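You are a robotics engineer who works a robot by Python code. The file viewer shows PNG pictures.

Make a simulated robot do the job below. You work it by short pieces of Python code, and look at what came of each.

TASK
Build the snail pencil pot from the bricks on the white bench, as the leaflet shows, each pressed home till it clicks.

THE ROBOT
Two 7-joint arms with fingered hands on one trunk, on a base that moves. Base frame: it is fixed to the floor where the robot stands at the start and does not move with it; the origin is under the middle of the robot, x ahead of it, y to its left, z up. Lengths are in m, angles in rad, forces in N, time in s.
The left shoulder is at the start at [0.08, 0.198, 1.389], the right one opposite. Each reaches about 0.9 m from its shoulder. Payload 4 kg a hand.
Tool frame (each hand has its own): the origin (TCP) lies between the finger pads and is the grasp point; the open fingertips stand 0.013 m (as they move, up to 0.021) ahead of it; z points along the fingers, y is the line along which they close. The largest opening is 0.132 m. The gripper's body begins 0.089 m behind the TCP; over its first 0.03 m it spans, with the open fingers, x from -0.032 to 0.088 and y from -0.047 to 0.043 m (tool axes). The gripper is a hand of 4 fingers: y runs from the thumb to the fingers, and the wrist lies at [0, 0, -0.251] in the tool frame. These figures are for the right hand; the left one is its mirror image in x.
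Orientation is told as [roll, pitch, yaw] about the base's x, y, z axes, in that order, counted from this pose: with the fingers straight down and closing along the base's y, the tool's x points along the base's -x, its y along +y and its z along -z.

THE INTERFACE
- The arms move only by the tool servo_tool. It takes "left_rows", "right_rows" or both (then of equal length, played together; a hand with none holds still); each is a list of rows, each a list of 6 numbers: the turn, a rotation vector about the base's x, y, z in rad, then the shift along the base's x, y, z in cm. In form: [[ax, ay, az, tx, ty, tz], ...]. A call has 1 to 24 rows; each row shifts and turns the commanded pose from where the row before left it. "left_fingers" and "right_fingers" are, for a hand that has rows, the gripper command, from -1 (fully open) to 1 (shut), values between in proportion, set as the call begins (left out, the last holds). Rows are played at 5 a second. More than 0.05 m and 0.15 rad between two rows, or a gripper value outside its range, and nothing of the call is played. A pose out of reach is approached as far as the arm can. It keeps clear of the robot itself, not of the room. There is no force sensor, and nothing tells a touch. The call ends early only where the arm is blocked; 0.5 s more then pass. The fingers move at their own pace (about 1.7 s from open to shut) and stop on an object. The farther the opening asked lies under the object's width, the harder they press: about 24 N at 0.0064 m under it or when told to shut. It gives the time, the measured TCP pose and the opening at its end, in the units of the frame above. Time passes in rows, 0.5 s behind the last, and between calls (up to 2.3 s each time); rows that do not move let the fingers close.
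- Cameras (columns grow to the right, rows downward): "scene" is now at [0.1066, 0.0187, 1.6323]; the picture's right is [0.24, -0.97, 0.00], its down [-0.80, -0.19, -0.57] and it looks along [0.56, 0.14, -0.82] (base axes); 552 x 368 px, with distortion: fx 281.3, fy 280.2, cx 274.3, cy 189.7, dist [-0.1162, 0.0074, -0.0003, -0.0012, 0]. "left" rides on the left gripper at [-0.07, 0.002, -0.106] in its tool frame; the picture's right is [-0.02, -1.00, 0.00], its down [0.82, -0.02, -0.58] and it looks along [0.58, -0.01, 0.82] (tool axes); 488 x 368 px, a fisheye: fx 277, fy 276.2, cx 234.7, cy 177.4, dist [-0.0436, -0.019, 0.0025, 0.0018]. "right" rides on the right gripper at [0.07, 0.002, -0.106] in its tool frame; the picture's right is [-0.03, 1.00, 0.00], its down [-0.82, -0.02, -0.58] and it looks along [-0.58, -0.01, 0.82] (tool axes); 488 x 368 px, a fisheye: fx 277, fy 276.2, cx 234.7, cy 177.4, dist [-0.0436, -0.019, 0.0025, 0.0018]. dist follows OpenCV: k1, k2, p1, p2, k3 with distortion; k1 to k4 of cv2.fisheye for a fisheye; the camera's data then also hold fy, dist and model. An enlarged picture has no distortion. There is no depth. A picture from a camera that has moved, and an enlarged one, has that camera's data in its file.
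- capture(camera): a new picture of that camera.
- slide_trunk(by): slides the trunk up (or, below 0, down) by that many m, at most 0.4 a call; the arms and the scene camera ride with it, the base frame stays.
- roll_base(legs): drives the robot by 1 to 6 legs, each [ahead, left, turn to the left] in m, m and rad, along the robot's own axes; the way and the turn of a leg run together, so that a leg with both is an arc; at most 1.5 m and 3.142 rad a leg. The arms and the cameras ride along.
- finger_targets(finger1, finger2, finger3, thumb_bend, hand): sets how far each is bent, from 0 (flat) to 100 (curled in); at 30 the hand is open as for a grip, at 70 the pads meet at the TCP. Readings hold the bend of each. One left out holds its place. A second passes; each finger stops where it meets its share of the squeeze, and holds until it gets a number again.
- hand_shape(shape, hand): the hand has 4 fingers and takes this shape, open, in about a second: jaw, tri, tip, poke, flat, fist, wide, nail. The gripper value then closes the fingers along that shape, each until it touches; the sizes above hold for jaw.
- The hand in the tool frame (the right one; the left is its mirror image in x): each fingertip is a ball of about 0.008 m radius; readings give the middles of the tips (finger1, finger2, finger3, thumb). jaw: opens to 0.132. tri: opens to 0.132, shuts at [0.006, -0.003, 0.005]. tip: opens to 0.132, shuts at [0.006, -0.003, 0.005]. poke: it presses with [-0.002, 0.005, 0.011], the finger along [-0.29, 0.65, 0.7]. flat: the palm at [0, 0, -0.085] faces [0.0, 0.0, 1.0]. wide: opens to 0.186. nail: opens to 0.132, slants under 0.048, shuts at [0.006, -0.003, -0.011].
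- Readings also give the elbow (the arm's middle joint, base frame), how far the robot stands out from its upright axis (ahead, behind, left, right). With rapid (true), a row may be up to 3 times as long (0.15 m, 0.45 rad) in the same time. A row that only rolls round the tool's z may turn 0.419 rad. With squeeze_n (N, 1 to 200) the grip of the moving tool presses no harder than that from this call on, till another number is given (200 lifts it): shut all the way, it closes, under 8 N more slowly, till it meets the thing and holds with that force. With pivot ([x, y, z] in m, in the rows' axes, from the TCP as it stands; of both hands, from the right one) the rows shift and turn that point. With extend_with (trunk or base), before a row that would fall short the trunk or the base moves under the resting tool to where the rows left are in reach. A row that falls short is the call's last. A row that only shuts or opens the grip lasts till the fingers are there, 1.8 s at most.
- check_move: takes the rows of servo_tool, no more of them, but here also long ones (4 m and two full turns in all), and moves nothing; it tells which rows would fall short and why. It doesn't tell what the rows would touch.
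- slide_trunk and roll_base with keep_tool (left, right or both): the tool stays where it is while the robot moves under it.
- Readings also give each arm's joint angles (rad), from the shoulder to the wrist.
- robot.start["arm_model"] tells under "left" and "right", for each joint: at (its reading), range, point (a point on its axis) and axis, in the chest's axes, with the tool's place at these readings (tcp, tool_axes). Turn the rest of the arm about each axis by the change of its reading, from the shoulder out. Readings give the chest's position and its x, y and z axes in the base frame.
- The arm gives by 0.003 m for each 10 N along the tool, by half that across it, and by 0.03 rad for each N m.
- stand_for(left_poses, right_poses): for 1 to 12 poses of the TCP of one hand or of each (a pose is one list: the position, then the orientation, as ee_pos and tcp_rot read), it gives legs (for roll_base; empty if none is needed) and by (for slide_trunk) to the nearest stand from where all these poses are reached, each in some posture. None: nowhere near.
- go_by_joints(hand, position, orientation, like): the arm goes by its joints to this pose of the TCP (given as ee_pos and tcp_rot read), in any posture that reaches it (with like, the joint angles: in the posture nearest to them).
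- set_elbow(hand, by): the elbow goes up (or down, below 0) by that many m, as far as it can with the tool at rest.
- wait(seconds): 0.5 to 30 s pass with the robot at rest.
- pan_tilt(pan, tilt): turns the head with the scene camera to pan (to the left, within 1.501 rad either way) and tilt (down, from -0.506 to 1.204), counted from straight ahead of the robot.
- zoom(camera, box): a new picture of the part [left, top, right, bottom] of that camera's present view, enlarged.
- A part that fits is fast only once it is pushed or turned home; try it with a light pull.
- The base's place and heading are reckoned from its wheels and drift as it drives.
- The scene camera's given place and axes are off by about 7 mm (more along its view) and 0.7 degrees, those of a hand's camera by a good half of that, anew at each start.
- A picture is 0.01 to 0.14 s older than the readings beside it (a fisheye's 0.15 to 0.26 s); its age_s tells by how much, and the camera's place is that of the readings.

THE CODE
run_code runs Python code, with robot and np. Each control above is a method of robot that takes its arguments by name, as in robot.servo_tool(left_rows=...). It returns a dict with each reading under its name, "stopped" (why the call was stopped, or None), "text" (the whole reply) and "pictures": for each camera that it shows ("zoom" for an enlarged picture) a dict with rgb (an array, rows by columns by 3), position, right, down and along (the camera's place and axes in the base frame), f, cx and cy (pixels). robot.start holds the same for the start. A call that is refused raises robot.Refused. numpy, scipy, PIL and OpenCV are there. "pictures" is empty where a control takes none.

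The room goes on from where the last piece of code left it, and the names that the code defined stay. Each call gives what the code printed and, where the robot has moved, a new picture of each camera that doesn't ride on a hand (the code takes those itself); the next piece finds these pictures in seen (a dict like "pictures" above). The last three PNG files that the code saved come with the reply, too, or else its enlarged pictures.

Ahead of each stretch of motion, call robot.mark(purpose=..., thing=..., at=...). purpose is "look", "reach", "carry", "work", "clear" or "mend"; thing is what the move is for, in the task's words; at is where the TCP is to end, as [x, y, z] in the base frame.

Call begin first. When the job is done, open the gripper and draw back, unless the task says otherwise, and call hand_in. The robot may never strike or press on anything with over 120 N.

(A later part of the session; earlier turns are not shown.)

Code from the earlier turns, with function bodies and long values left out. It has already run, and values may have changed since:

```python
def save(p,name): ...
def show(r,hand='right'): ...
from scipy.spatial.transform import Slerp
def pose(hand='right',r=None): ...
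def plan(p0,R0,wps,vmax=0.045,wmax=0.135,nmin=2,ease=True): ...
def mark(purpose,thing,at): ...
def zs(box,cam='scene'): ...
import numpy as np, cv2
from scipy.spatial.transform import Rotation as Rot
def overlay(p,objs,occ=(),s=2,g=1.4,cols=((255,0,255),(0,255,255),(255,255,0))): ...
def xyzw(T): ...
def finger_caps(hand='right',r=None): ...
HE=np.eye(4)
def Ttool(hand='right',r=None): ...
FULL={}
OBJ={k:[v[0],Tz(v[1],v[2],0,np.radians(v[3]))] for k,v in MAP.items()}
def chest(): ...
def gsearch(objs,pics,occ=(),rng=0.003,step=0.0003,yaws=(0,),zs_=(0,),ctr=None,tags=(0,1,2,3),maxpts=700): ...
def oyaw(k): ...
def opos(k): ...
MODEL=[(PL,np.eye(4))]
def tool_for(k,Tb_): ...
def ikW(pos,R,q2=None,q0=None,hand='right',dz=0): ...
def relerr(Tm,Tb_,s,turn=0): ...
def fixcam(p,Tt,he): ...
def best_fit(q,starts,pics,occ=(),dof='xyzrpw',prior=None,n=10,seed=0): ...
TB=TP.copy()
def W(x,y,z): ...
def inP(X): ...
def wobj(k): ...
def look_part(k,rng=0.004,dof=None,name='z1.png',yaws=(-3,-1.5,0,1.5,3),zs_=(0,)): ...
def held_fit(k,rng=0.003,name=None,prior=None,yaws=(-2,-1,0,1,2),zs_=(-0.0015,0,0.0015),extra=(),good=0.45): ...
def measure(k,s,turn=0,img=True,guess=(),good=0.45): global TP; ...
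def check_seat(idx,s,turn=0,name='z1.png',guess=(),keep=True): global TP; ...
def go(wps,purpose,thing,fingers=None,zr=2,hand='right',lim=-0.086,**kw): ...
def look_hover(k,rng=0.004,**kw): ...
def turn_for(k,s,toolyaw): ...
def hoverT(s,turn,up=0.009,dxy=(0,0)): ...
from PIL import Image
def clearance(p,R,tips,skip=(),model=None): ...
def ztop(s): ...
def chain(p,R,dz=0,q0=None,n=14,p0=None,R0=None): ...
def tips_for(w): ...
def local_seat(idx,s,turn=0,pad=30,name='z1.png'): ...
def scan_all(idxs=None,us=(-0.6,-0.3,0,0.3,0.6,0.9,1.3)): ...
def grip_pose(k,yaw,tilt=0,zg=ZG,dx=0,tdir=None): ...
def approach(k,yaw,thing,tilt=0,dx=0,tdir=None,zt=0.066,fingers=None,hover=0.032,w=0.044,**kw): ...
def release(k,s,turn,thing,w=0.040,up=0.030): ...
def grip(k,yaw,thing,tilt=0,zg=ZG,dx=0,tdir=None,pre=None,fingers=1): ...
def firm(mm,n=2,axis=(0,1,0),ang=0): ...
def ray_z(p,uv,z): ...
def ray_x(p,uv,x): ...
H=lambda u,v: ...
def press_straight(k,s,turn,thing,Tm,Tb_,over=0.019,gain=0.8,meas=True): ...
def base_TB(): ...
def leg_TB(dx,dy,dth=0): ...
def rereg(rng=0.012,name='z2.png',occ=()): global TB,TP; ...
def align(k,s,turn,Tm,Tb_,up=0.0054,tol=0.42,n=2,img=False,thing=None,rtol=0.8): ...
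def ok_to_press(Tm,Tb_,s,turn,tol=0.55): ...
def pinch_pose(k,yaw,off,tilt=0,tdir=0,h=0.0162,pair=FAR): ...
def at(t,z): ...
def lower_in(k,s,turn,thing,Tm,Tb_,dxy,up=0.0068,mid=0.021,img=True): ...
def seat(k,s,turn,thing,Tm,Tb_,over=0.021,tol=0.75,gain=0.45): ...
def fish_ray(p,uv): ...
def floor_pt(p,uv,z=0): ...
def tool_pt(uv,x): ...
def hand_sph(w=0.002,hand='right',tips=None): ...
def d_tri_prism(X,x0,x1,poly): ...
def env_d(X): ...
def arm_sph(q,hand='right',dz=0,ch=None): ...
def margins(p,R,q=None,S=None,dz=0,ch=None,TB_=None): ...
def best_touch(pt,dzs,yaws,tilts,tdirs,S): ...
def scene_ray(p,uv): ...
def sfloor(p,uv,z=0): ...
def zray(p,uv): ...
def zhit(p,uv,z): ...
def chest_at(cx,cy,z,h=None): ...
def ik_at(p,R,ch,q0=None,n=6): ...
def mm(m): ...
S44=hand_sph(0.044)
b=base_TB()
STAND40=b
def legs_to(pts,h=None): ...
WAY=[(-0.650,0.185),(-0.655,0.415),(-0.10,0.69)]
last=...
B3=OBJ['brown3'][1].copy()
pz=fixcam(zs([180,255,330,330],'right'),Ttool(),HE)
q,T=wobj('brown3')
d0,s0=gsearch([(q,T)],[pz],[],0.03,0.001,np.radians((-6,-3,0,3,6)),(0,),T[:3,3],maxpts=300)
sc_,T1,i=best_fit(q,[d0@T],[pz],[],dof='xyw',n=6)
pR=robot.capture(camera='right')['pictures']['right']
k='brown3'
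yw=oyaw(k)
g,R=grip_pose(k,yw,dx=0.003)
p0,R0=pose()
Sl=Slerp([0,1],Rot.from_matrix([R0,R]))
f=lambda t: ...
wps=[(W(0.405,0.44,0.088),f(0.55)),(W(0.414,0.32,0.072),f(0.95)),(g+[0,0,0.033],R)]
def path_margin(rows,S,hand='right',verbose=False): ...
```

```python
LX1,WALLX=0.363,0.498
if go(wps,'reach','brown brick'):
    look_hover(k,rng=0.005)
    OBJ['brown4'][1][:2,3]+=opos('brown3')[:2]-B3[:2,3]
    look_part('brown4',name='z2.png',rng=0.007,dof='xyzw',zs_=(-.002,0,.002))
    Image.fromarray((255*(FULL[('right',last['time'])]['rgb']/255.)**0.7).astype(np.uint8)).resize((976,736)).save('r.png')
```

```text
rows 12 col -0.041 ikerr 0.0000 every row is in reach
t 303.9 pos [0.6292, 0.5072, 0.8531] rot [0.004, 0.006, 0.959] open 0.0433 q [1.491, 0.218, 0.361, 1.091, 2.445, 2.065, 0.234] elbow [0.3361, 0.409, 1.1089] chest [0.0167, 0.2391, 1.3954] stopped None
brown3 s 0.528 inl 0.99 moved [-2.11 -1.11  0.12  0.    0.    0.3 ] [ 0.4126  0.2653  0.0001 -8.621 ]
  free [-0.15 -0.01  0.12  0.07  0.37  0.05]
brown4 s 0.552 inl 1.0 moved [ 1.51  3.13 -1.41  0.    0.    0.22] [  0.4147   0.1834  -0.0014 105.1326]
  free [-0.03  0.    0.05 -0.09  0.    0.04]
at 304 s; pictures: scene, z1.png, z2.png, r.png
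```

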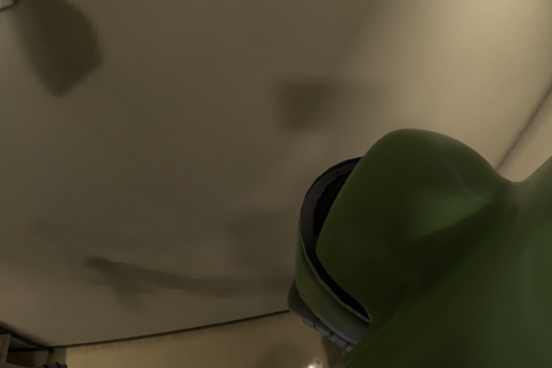

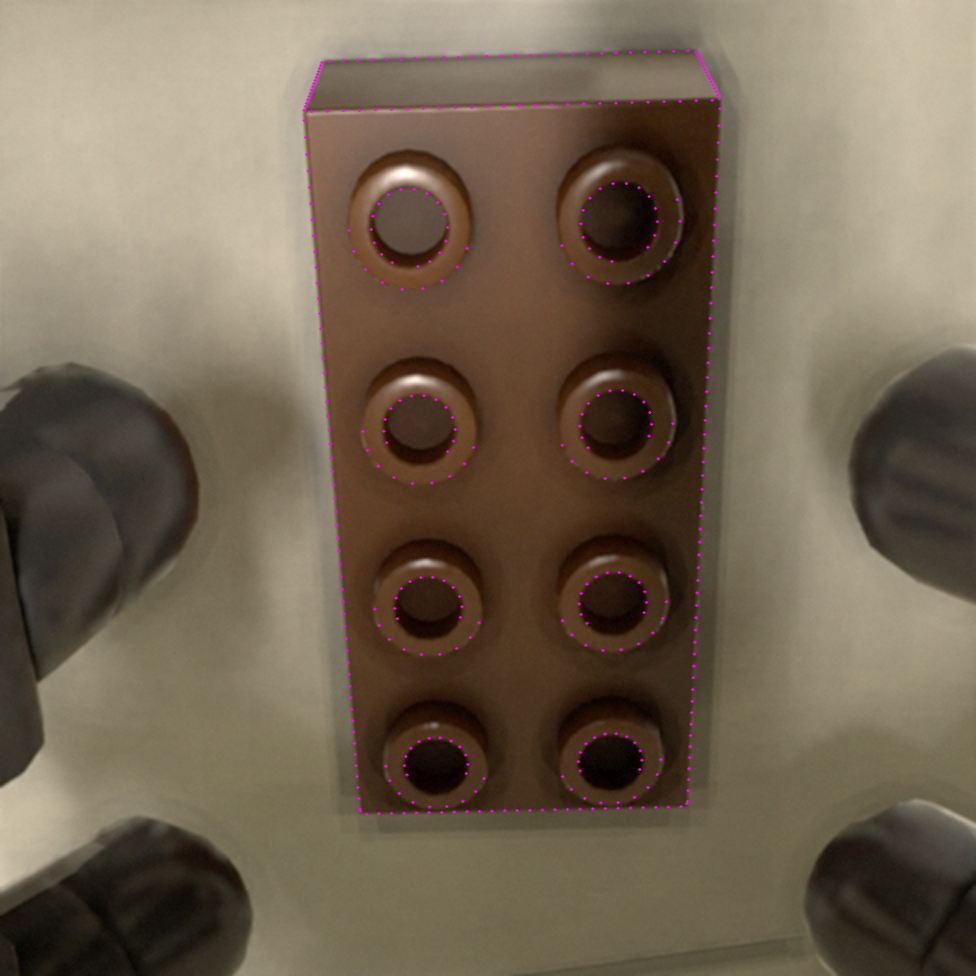

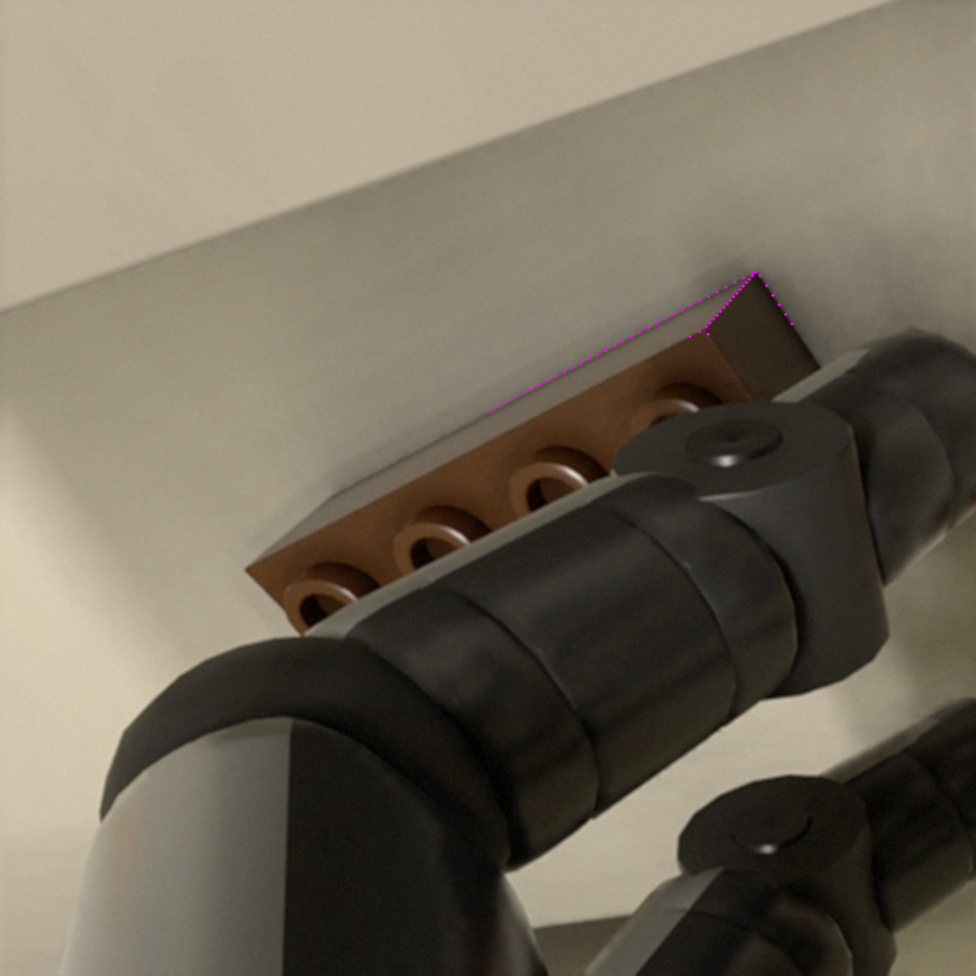

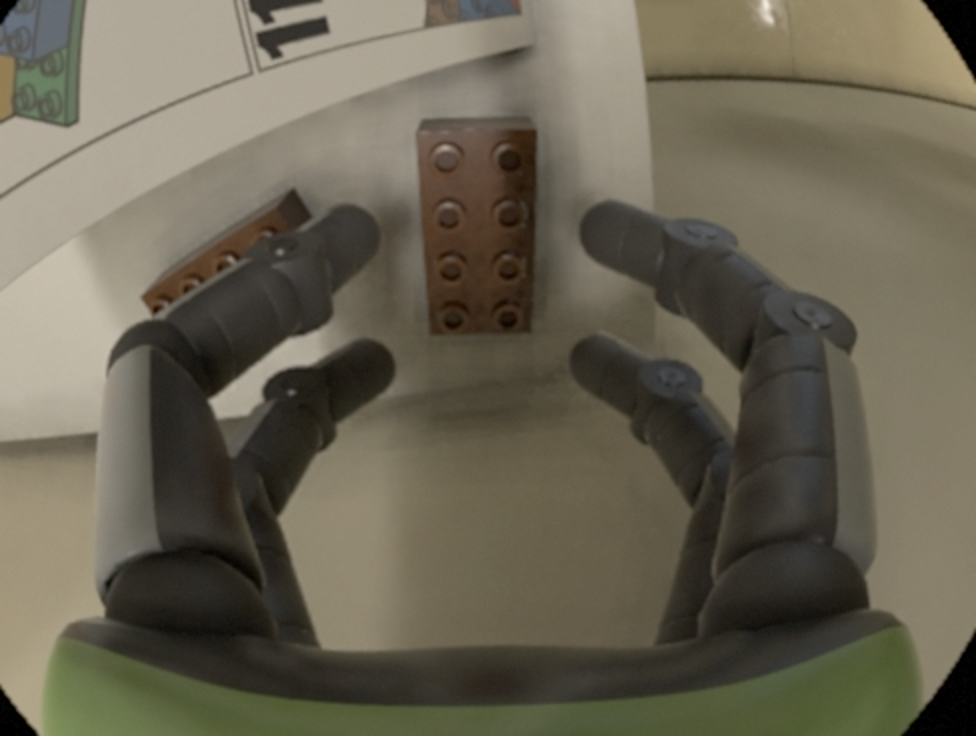

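```python
yw=oyaw(k); OBJ['brown4'][1][2,3]=0; print(clearance(*grip_pose(k,yw,dx=0.002),tips_for(0.043),skip=(k,)),margins(*grip_pose(k,yw,dx=0.002),S=S44))
if grip(k,yw,'brown brick',dx=0.002,zg=0.022):
    s='B2'; turn=turn_for(k,s,0); print(turn)
    pu,Ru=tool_for(k,hoverT(s,turn,0.040,(0.008,0.0))); print(inP(pu))
    # travelling pose: where the hand rides so that it ends over the slot after the drive back
    b=base_TB(); off=np.array([b[0]-STAND40[0],b[1]-STAND40[1],0]); pt_=pu+TB[:3,:3]@off; print(inP(pt_))
    S28=hand_sph(0.028)
    for tx in (0.39,0.41):
        pt2=W(tx,inP(pt_)[1]-0.01,inP(pt_)[2]); q_=chain(pt2,Ru)[0]; ms=[]; path=[b[:2],WAY[1],WAY[0],STAND40[:2]]
        for a_,c_ in zip(path[:-1],path[1:]):
            ms=[]
            for t in np.linspace(0,1,21):
                c=np.array(a_)*(1-t)+np.array(c_)*t; d=TB[:3,:3]@np.array([c[0]-b[0],c[1]-b[1],0]); m=margins(pt2+d,Ru,q_,S28,ch=(chest()[0]+d,chest()[1])); ms.append((mm(m),round(t,2),m))
            print(tx,min(ms,key=lambda x:x[0]))
```

```text
[('f1', 'brown4', np.float64(73.2)), ('f2', 'brown4', np.float64(66.8)), ('f3', 'brown4', np.float64(3.1)), ('th', 'brown4', np.float64(11.8))] {'board': (13.9, 51), 'gusset': (64.0, 62), 'wall': (25.4, 67), 'bench': (8.6, 0)}
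rows 3 col 0.011 ikerr 0.0000 every row is in reach
t 304.9 pos [0.6287, 0.5067, 0.8227] rot [0.004, 0.001, 0.959] open 0.0433 q [1.494, 0.246, 0.286, 1.049, 2.522, 1.929, 0.302] elbow [0.3409, 0.4108, 1.1054] chest [0.0169, 0.2391, 1.3954] stopped None
opening 0.0263 [[0.0174, 0.0207, 0.0046], [-0.0183, 0.0207, 0.005], [-0.0178, -0.0195, 0.0045], [0.0193, -0.0205, 0.0057]]
held brown3 s 0.550 inl 0.99 rms 0.098 | in tool mm [ 1.62  0.54 22.58] tilt 0.37
0
[0.1061 0.0142 0.1072]
[0.455  0.5766 0.1072]
0.39 (42.5, np.float64(0.9), {'board': (42.5, 28), 'gusset': (110.6, 32), 'wall': (457.0, 44), 'bench': (94.2, 24)})
0.39 (58.6, np.float64(0.65), {'board': (58.6, 63), 'gusset': (140.8, 63), 'wall': (279.5, 44), 'bench': (94.1, 12)})
0.39 (50.7, np.float64(0.75), {'board': (77.8, 56), 'gusset': (50.7, 20), 'wall': (159.8, 44), 'bench': (94.1, 12)})
0.41 (29.3, np.float64(0.0), {'board': (256.6, 40), 'gusset': (284.1, 41), 'wall': (29.3, 67), 'bench': (8930.0, 68)})
0.41 (38.6, np.float64(0.65), {'board': (38.6, 63), 'gusset': (120.9, 63), 'wall': (279.5, 44), 'bench': (94.1, 12)})
0.41 (45.6, np.float64(0.65), {'board': (72.9, 56), 'gusset': (45.6, 20), 'wall': (165.1, 44), 'bench': (94.1, 12)})
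at 306 s; pictures: scene, z3.png
```

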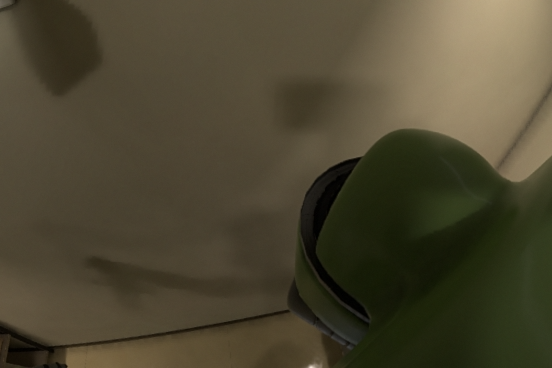

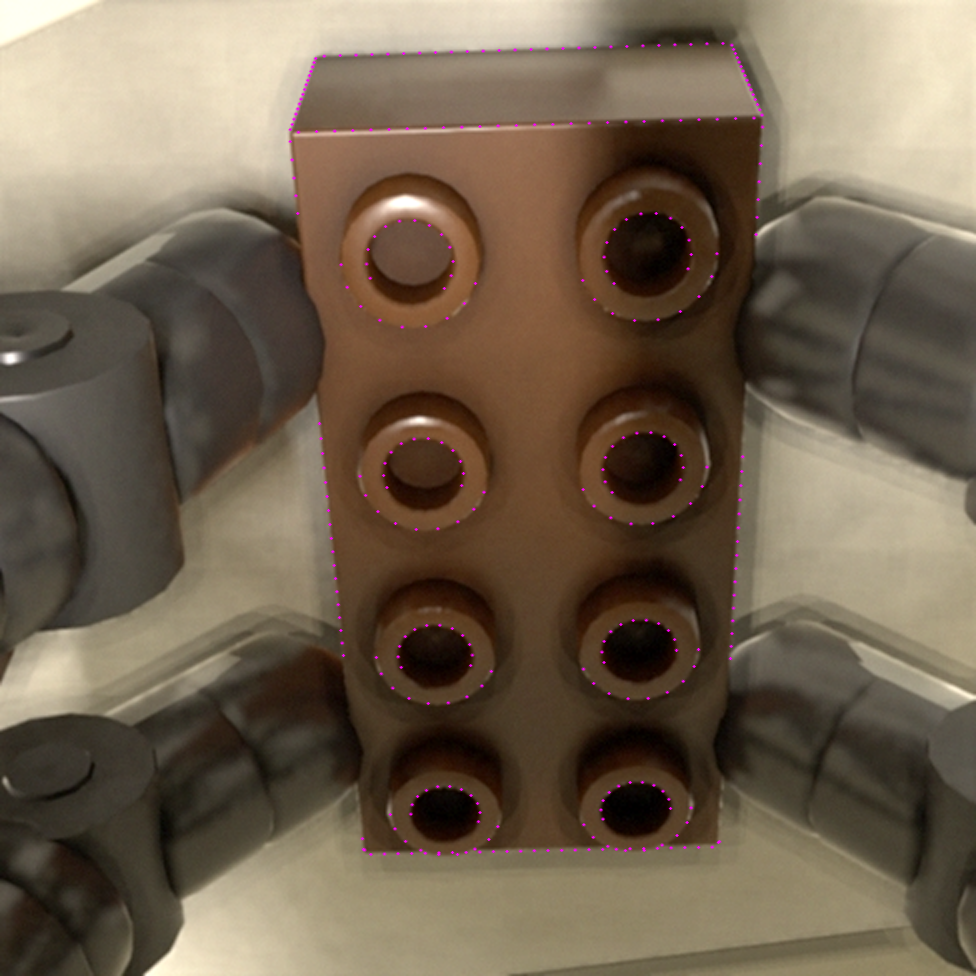

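```python
p0,R0=pose(); b=base_TB(); Rt=Ru; ptrav=W(b[0]+0.495,b[1]-0.15,0.105); Sl=Slerp([0,1],Rot.from_matrix([R0,Rt])); f=lambda t:Sl(t).as_matrix(); o=inP(p0)
wps=[(p0+[0,0,0.022],R0),(W(o[0]+0.002,o[1]+0.035,0.07),R0),(W(o[0]-0.004,0.40,0.098),f(0.5)),(ptrav,Rt)]
print(path_margin(plan(p0,R0,wps),S28))
STANDB=(-0.505,0.16)
if go(wps,'carry','brown brick',zr=0):
    mark('carry','brown brick',W(STANDB[0]+0.495,STANDB[1]-0.15,0.105))
    last=robot.roll_base(legs=legs_to([(-0.645,0.425),(-0.645,0.195),STANDB])); show(last); print(base_TB(),inP(pose()[0]))
    Image.fromarray((255*(robot.capture(camera='right')['pictures']['right']['rgb']/255.)**0.7).astype(np.uint8)).resize((976,736)).save('r.png')
```

```text
(15.9, 0, {'board': (15.9, 46), 'gusset': (71.5, 62), 'wall': (24.7, 67), 'bench': (29.9, 36)})
rows 9 col -0.054 ikerr 0.0000 every row is in reach
t 308.4 pos [0.3665, 0.6115, 0.9048] rot [-0.006, 0.003, 1.129] open 0.0262 q [0.857, -0.401, 0.632, 1.689, 2.164, 2.485, 0.419] elbow [0.1935, 0.3647, 1.0862] chest [0.0158, 0.239, 1.3959] stopped None
t 314.6 pos [0.6713, 0.0148, 0.9028] rot [-0.006, 0.001, 1.127] open 0.0267 q [0.855, -0.401, 0.628, 1.695, 2.169, 2.477, 0.424] elbow [0.4946, -0.233, 1.0836] chest [0.3183, -0.3553, 1.3949] stopped None
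(np.float64(-0.501475774620752), np.float64(0.15754505743247382), np.float64(0.6933862736461256)) [-0.0056  0.0082  0.1037]
at 315 s; pictures: scene, r.png
```

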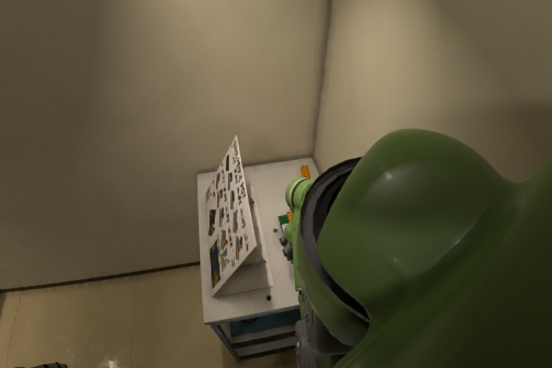

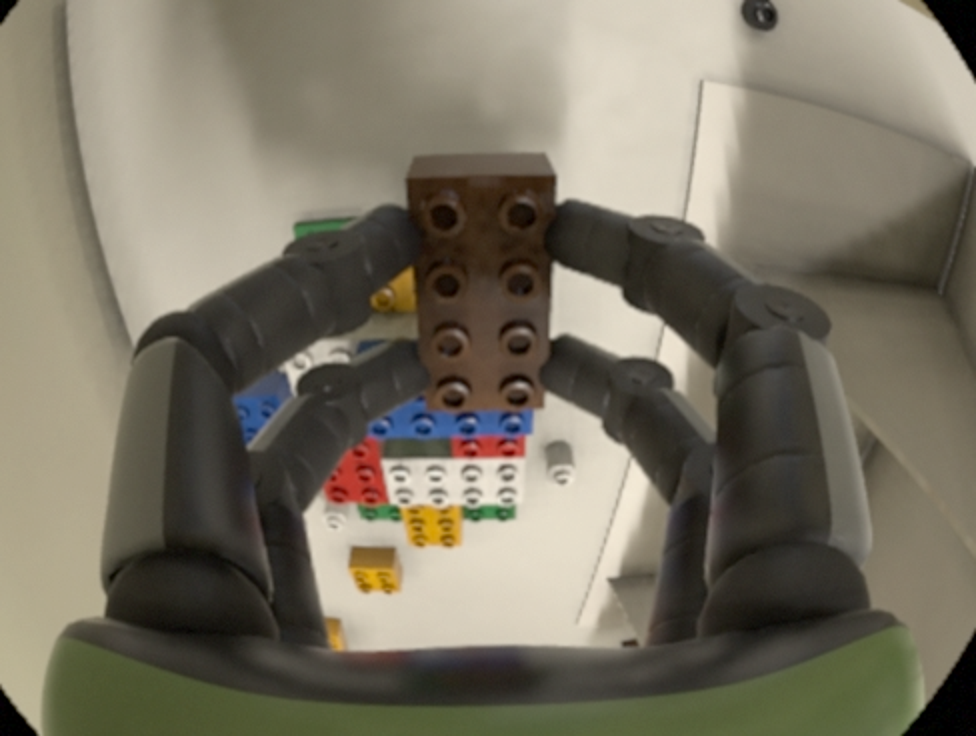

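```python
p,Tb_=held_fit(k,rng=0.002,name=None); sm,Tm=rereg(rng=0.015,occ=[(OBJ[k][0],Tb_)],name='z3.png'); print(relerr(Tm,Tb_,s,turn),base_TB())
if sm>0.42:
    pu,Ru=tool_for(k,hoverT(s,turn,0.031,(0.008,0.0))); ph,Rh=tool_for(k,hoverT(s,turn,0.009,(0.005,0.0))); p0,R0=pose()
    mid=p0*0.3+pu*0.7; mid[2]=max(p0[2],pu[2])
    if go([(mid,Ru),(pu,Ru),(ph,Rh)],'carry','brown brick',vmax=0.03):
        Tm,Tb_,pics=measure(k,s,turn)
```

```text
held brown3 s 0.574 inl 0.98 rms 0.089 | in tool mm [ 1.22  0.88 21.6 ] tilt 0.46
rereg s 0.601 0.76 moved [ 6.24 -1.41 -0.44] [ 0.2   0.26 -0.09]
[-110.     -1.62   37.36   -0.62   -0.44   -0.12] (np.float64(-0.5080191609823596), np.float64(0.15785903474369506), np.float64(0.6949557953505243))
rows 7 col -0.049 ikerr 0.0000 every row is in reach
t 316.7 pos [0.7163, 0.1177, 0.8746] rot [0.004, 0.006, 1.129] open 0.0267 q [0.806, 0.045, 0.421, 1.333, 2.327, 2.264, 0.625] elbow [0.5528, -0.1409, 1.0927] chest [0.3168, -0.3571, 1.3935] stopped None
held brown3 s 0.541 inl 1.0 rms 0.091 | in tool mm [ 1.32  0.74 21.45] tilt 0.16
model s 0.494 n 1218 inl 0.94 rms 0.125 moved [-2.33  0.5  -0.14] [0.14 0.07 0.16]
off slot (plate axes) mm,deg [ 4.79  0.6   9.55 -0.15  0.09 -0.19]
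at 317 s; pictures: scene, z3.png, z1.png, z2.png
```

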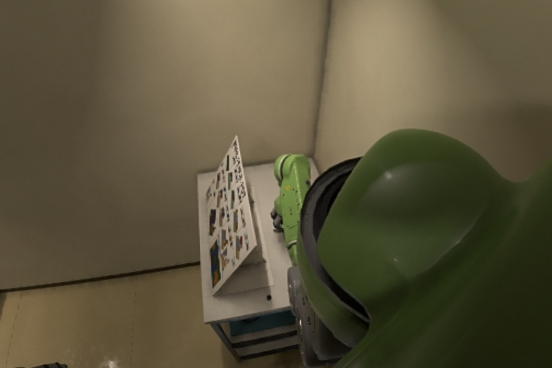

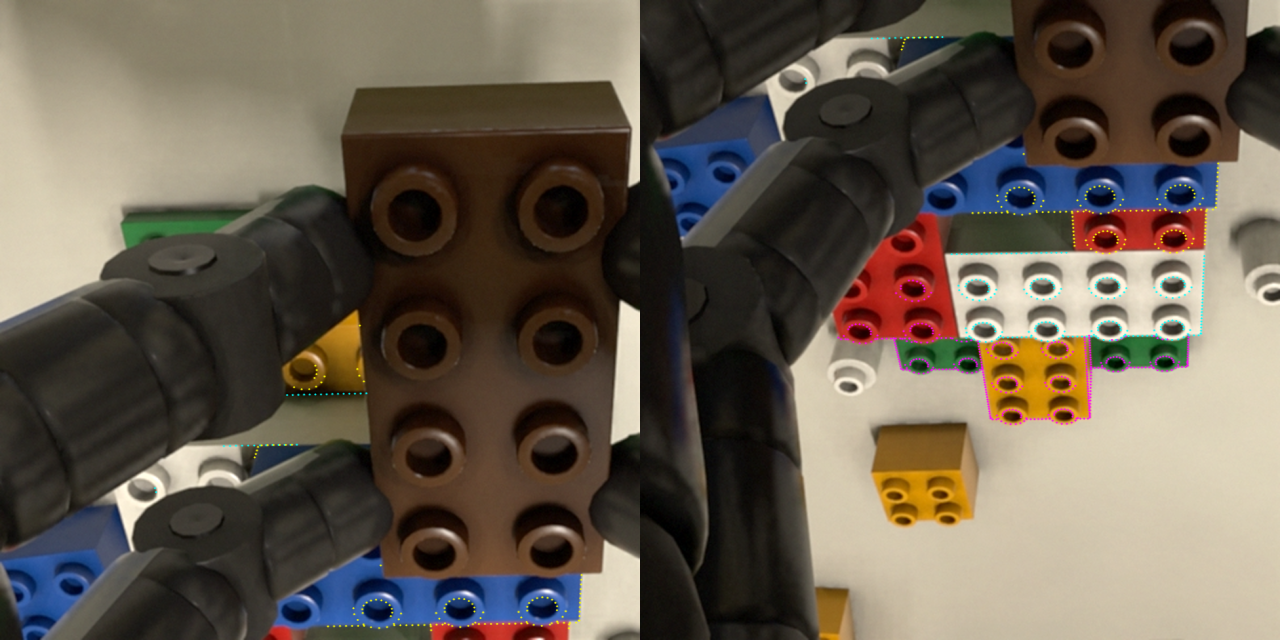

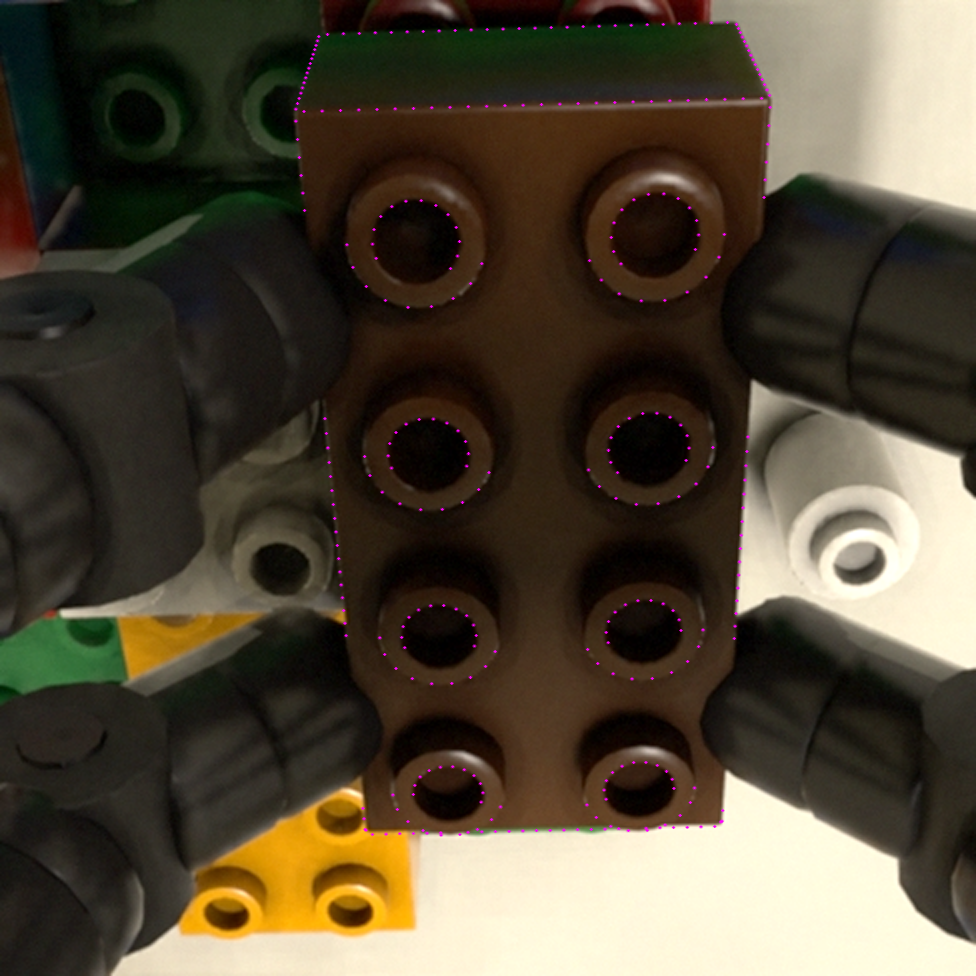

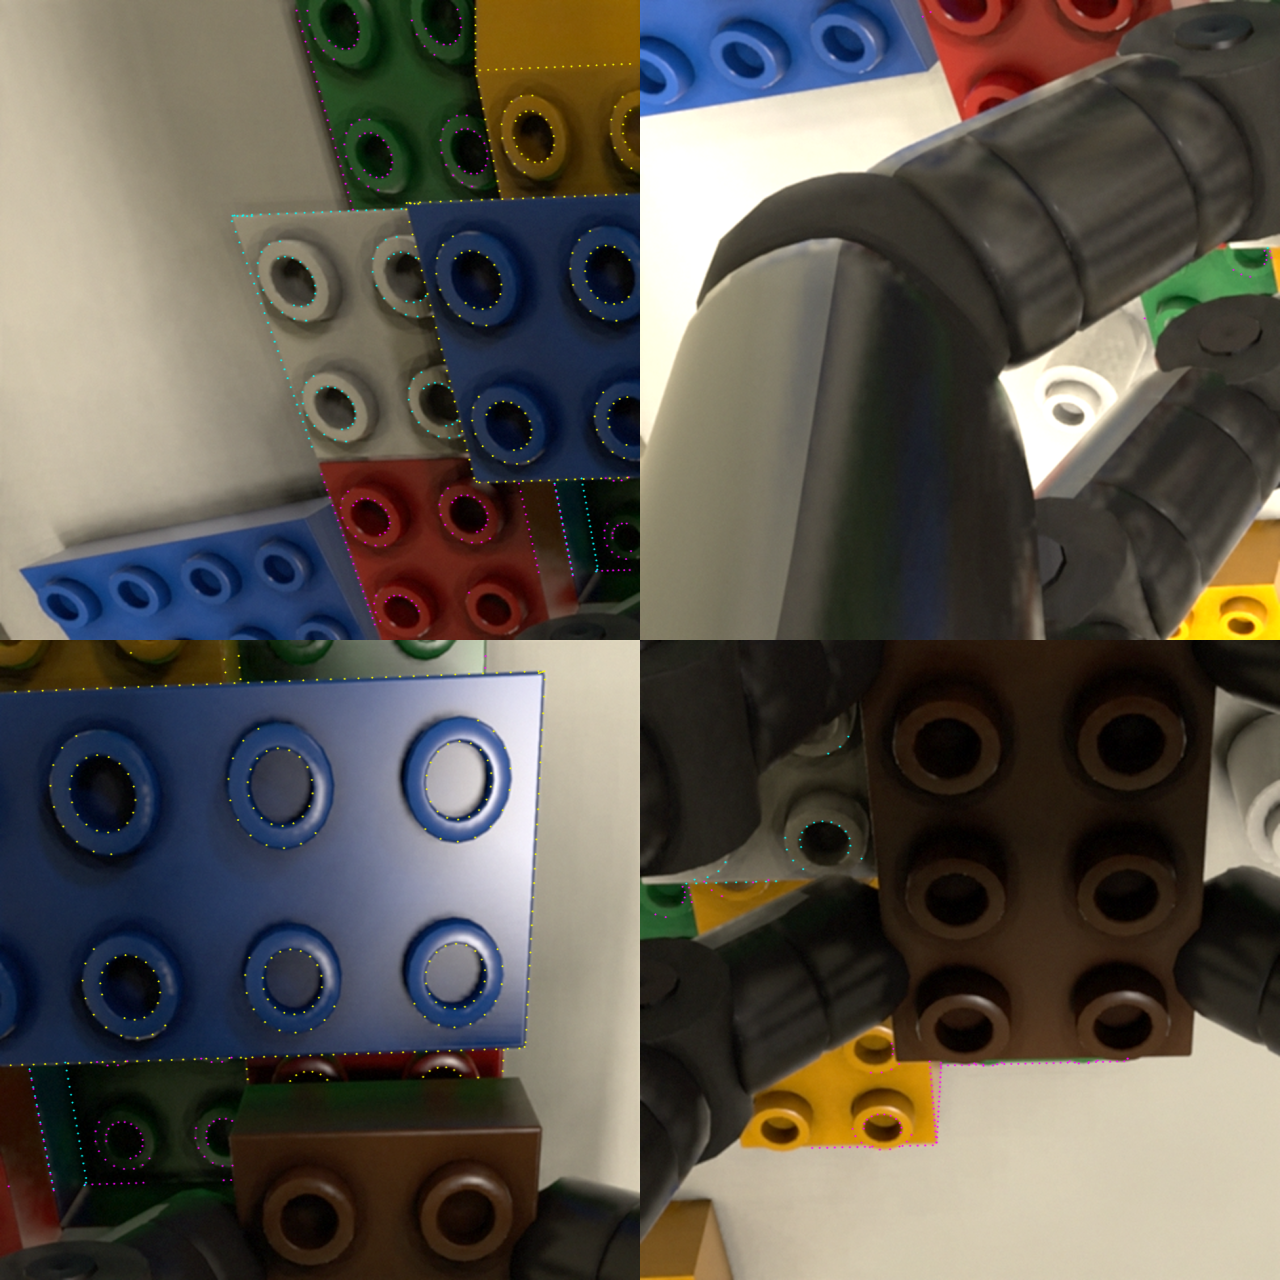

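```python
Tm,Tb_=seat(k,s,turn,'brown brick',Tm,Tb_,over=0.022)
```

```text
held brown3 s 0.556 inl 0.99 rms 0.093 | in tool mm [ 1.45  0.67 21.21] tilt 0.28
model s 0.532 n 1670 inl 0.92 rms 0.129 moved [-0.37  0.95 -0.22] [0.23 0.07 0.02]
off slot (plate axes) mm,deg [-0.32 -0.08  5.41 -0.46  0.08 -0.2 ]
t 319.6 pos [0.715, 0.1136, 0.8633] rot [-0.001, -0.012, 1.129] open 0.0292 q [0.81, 0.056, 0.377, 1.326, 2.381, 2.18, 0.674] elbow [0.5496, -0.1446, 1.0915] chest [0.3104, -0.365, 1.3952] stopped None
load about 68 N [[0.0182, 0.022, 0.0043], [-0.0178, 0.0212, 0.0044], [-0.0184, -0.0194, 0.0034], [0.0191, -0.02, 0.0042]]
held brown3 s 0.579 inl 1.0 rms 0.083 | in tool mm [ 2.17  0.73 18.96] tilt 0.53
model s 0.519 n 1542 inl 0.93 rms 0.123 moved [ 0.49 -0.88  0.53] [ 0.    0.08 -0.05]
off slot (plate axes) mm,deg [-0.11 -0.26  0.11 -0.51  0.05 -0.11]
  on studs: score 0.558 corner gaps mm [(-32, 16, np.float64(-0.07)), (-32, 48, np.float64(0.02)), (32, 16, np.float64(0.01)), (32, 48, np.float64(0.09))]
at 320 s; pictures: scene, z1.png, z2.png
```

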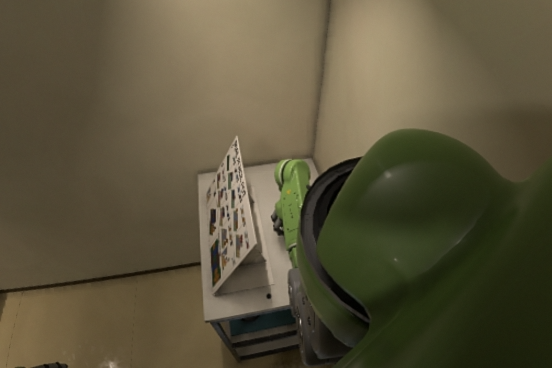

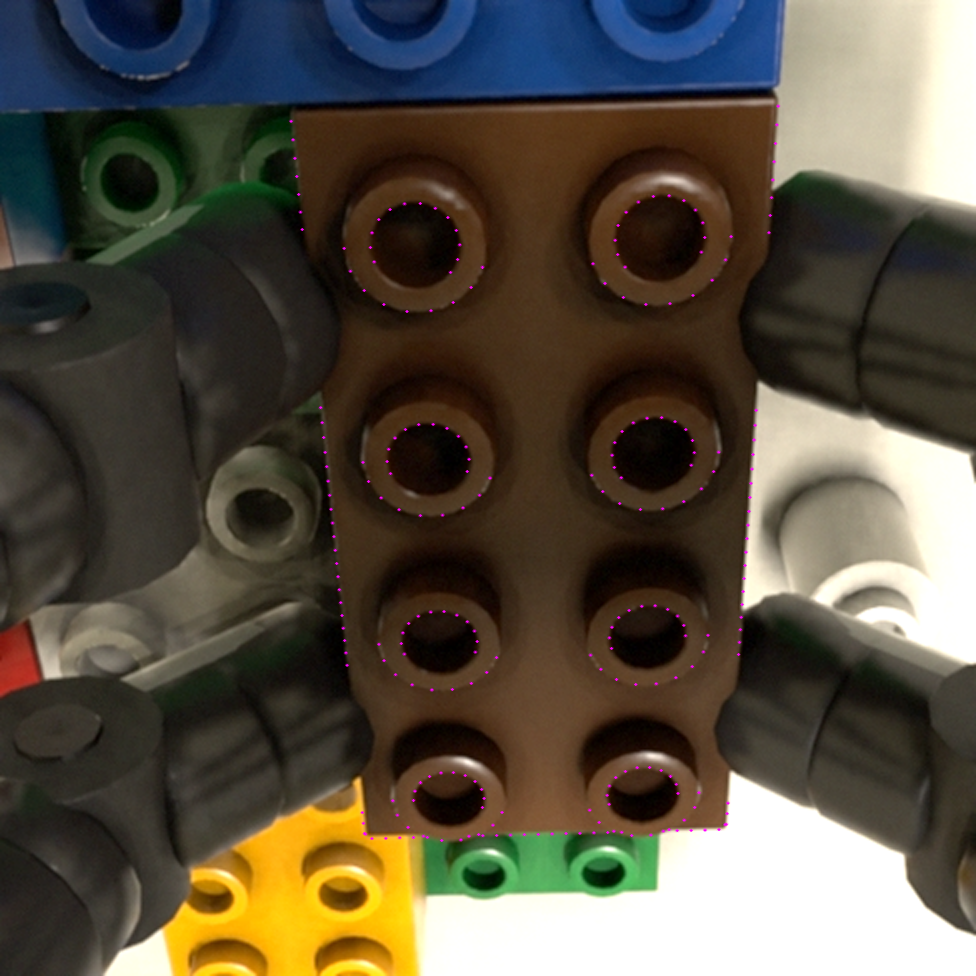

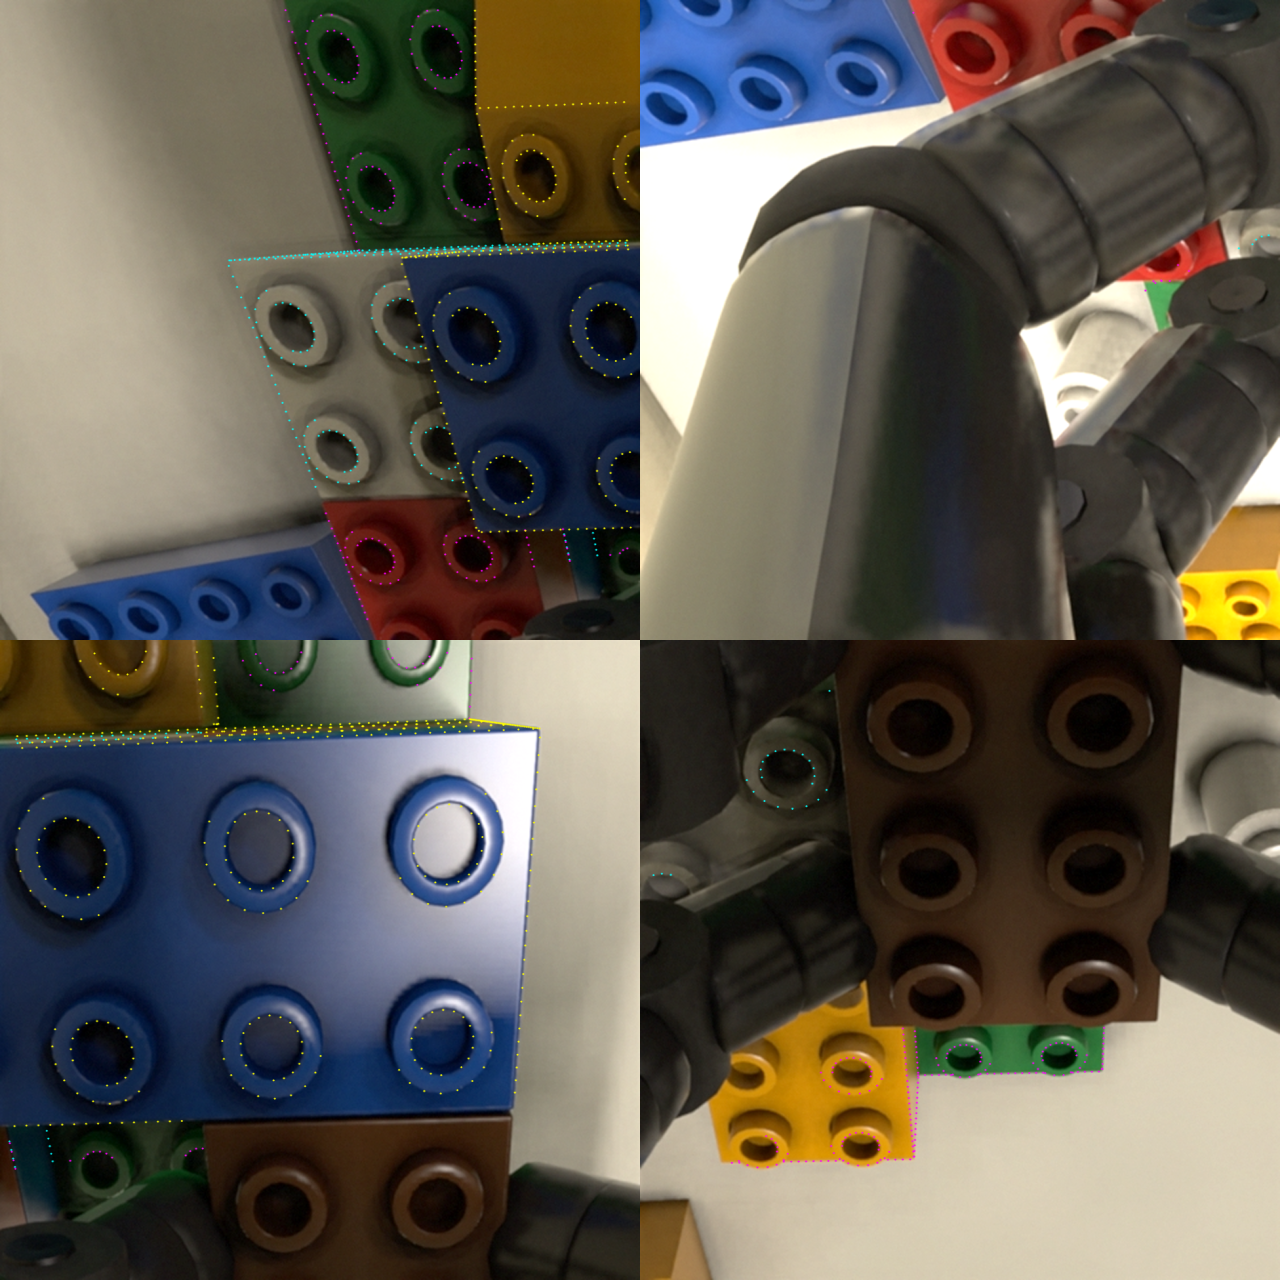

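```python
release(k,s,turn,'brown brick',w=0.044,up=0.030)
T1,T,pics=check_seat(-1,s,turn,name='z2.png'); scan_all([len(MODEL)-2,len(MODEL)-1])
```

```text
tips y [ 0.0297  0.03   -0.0302 -0.0301]
t 322.9 pos [0.7132, 0.1122, 0.8953] rot [0.002, 0.002, 1.13] open 0.0451 q [0.808, 0.007, 0.483, 1.365, 2.26, 2.363, 0.557] elbow [0.5491, -0.1431, 1.0936] chest [0.3169, -0.3579, 1.3959] stopped None
[0.094  0.015  0.0962]
seat B2 [-0.26 -0.37  0.05 -0.72  0.35 -0.06] | score 0.556 nominal 0.536 | model 0.513 0.93 0.124 [-1.34  0.29  0.41] [0.05 0.13 0.1 ]
  on studs: score 0.555 corner gaps mm [(-32, 16, np.float64(-0.34)), (-32, 48, np.float64(-0.18)), (32, 16, np.float64(-0.57)), (32, 48, np.float64(-0.41))]
A2 peak -0.37 mm [0.561 0.564 0.555 0.536 0.509 0.479 0.44 ]
B2 peak -0.25 mm [0.517 0.539 0.528 0.488 0.438 0.399 0.347]
at 323 s; pictures: scene, z2.png
```

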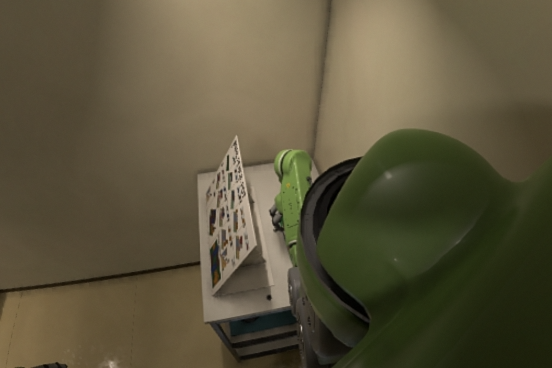

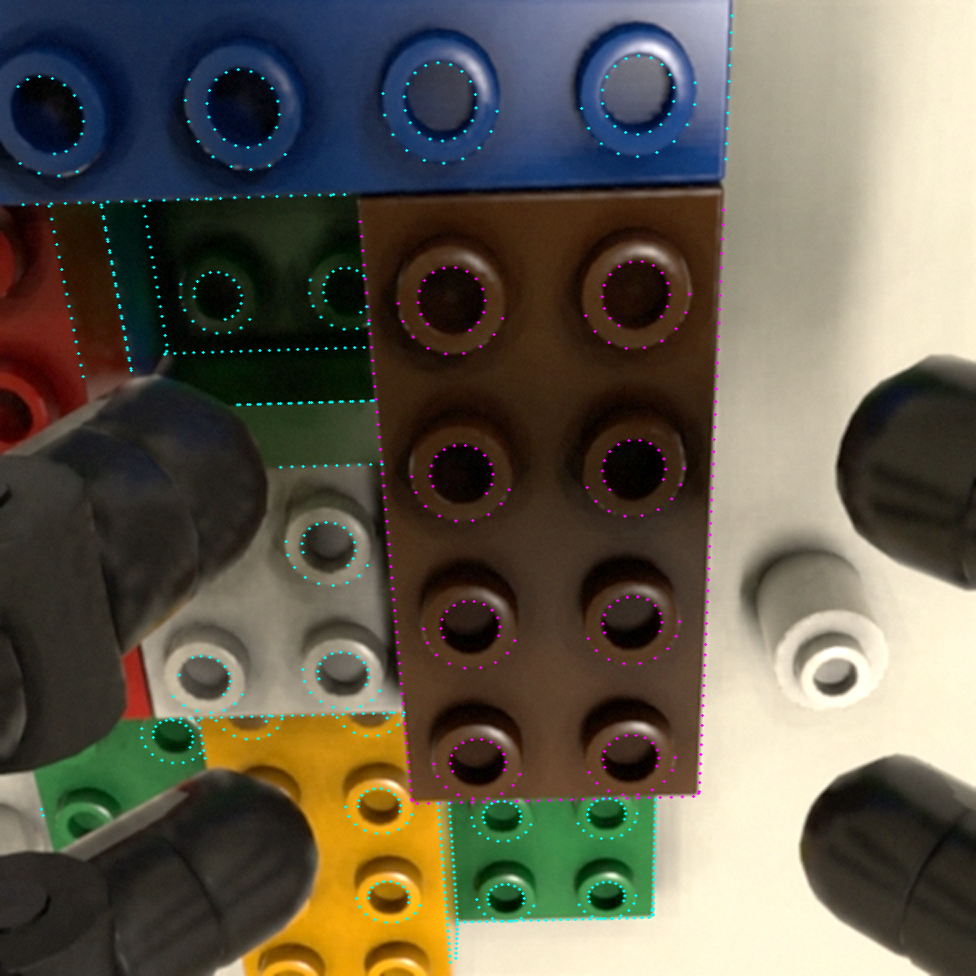

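```python
k='blue3'; OBJ[k][1][2,3]=0; yw=oyaw(k)-np.pi; g,R=grip_pose(k,yw); p0,R0=pose(); Sl=Slerp([0,1],Rot.from_matrix([R0,R])); f=lambda t:Sl(t).as_matrix()
print(clearance(g,R,tips_for(0.045),skip=(k,)))
if go([(W(0.097,-0.05,0.096),f(0.45)),(W(0.101,-0.105,0.078),f(0.88)),(g+[0,0,0.033],R)],'reach','blue brick'):
    look_hover(k,rng=0.006); cl=clearance(*grip_pose(k,oyaw(k)-np.pi),tips_for(0.045),skip=(k,)); print(cl)
```

```text
[('f1', 'M9', np.float64(18.2)), ('f2', 'round1', np.float64(44.6)), ('f3', 'M10', np.float64(61.4)), ('th', 'M10', np.float64(25.7))]
rows 12 col -0.009 ikerr 0.0000 every row is in reach
t 325.9 pos [0.8344, 0.0646, 0.8531] rot [-0.002, 0.0, -0.306] open 0.0452 q [1.089, 0.26, 0.194, 1.26, 2.41, 2.121, 1.864] elbow [0.6028, -0.1392, 1.0988] chest [0.3164, -0.3578, 1.3952] stopped None
blue3 s 0.5 inl 0.99 moved [ 0.16 -0.21 -0.25  0.    0.    0.25] [ 0.1021 -0.1145 -0.0003 98.9873]
  free [ 0.04  0.13  0.01  0.36 -0.22  0.05]
[('f1', 'M9', np.float64(18.2)), ('f2', 'round1', np.float64(44.6)), ('f3', 'M10', np.float64(61.8)), ('th', 'M10', np.float64(26.1))]
at 326 s; pictures: scene, z1.png
```

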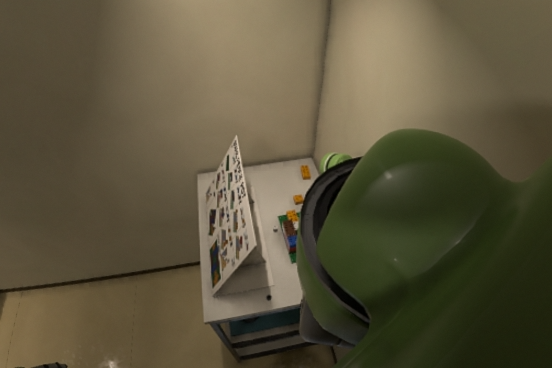

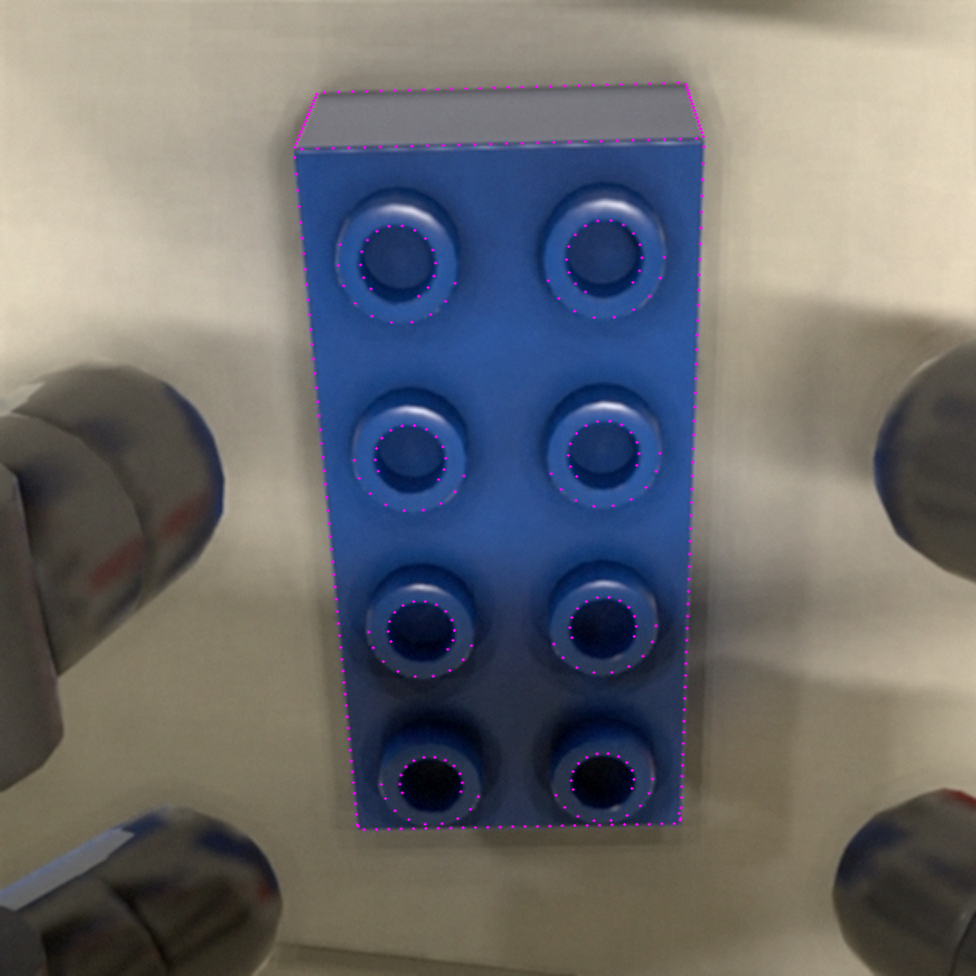

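```python
if grip(k,oyaw(k)-np.pi,'blue brick',zg=0.022):
    s='D2'; turn=turn_for(k,s,-90); print(turn)
    p0,R0=pose(); ph,Rh=tool_for(k,hoverT(s,turn,0.009,(0,-0.005))); pu,Ru=tool_for(k,hoverT(s,turn,0.018,(0,-0.02)))
    if go([(p0+[0,0,0.03],R0),(p0+[0,0,0.060]+(pu-p0)*[0.08,0.08,0],R0),(pu,Ru),(ph,Rh)],'carry','blue brick',vmax=0.03):
        Tm,Tb_,pics=measure(k,s,turn)
```

```text
rows 3 col 0.013 ikerr 0.0000 every row is in reach
t 327.0 pos [0.8313, 0.0609, 0.8211] rot [-0.004, -0.002, -0.304] open 0.0452 q [1.091, 0.279, 0.133, 1.21, 2.487, 1.983, 1.937] elbow [0.6009, -0.1424, 1.0939] chest [0.3164, -0.3578, 1.3952] stopped None
opening 0.026 [[0.0178, 0.0216, 0.0057], [-0.0173, 0.021, 0.0049], [-0.0187, -0.0196, 0.0051], [0.0181, -0.0203, 0.0042]]
held blue3 s 0.489 inl 0.99 rms 0.097 | in tool mm [-0.64  0.66 21.74] tilt 0.58
0
rows 7 col 0.008 ikerr 0.0000 every row is in reach
t 330.2 pos [0.7666, 0.1032, 0.874] rot [0.0, 0.008, -0.442] open 0.026 q [0.929, 0.183, 0.244, 1.372, 2.334, 2.264, 2.073] elbow [0.5756, -0.1352, 1.089] chest [0.3163, -0.3578, 1.3952] stopped None
held blue3 s 0.612 inl 0.99 rms 0.093 | in tool mm [-0.32  0.68 20.95] tilt 0.74
model s 0.522 n 1927 inl 0.94 rms 0.133 moved [1.28 1.49 0.08] [ 0.15 -0.08 -0.18]
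off slot (plate axes) mm,deg [-0.94 -5.94  9.33  0.55 -0.17 -0.39]
at 330 s; pictures: scene, z3.png, z1.png, z2.png
```

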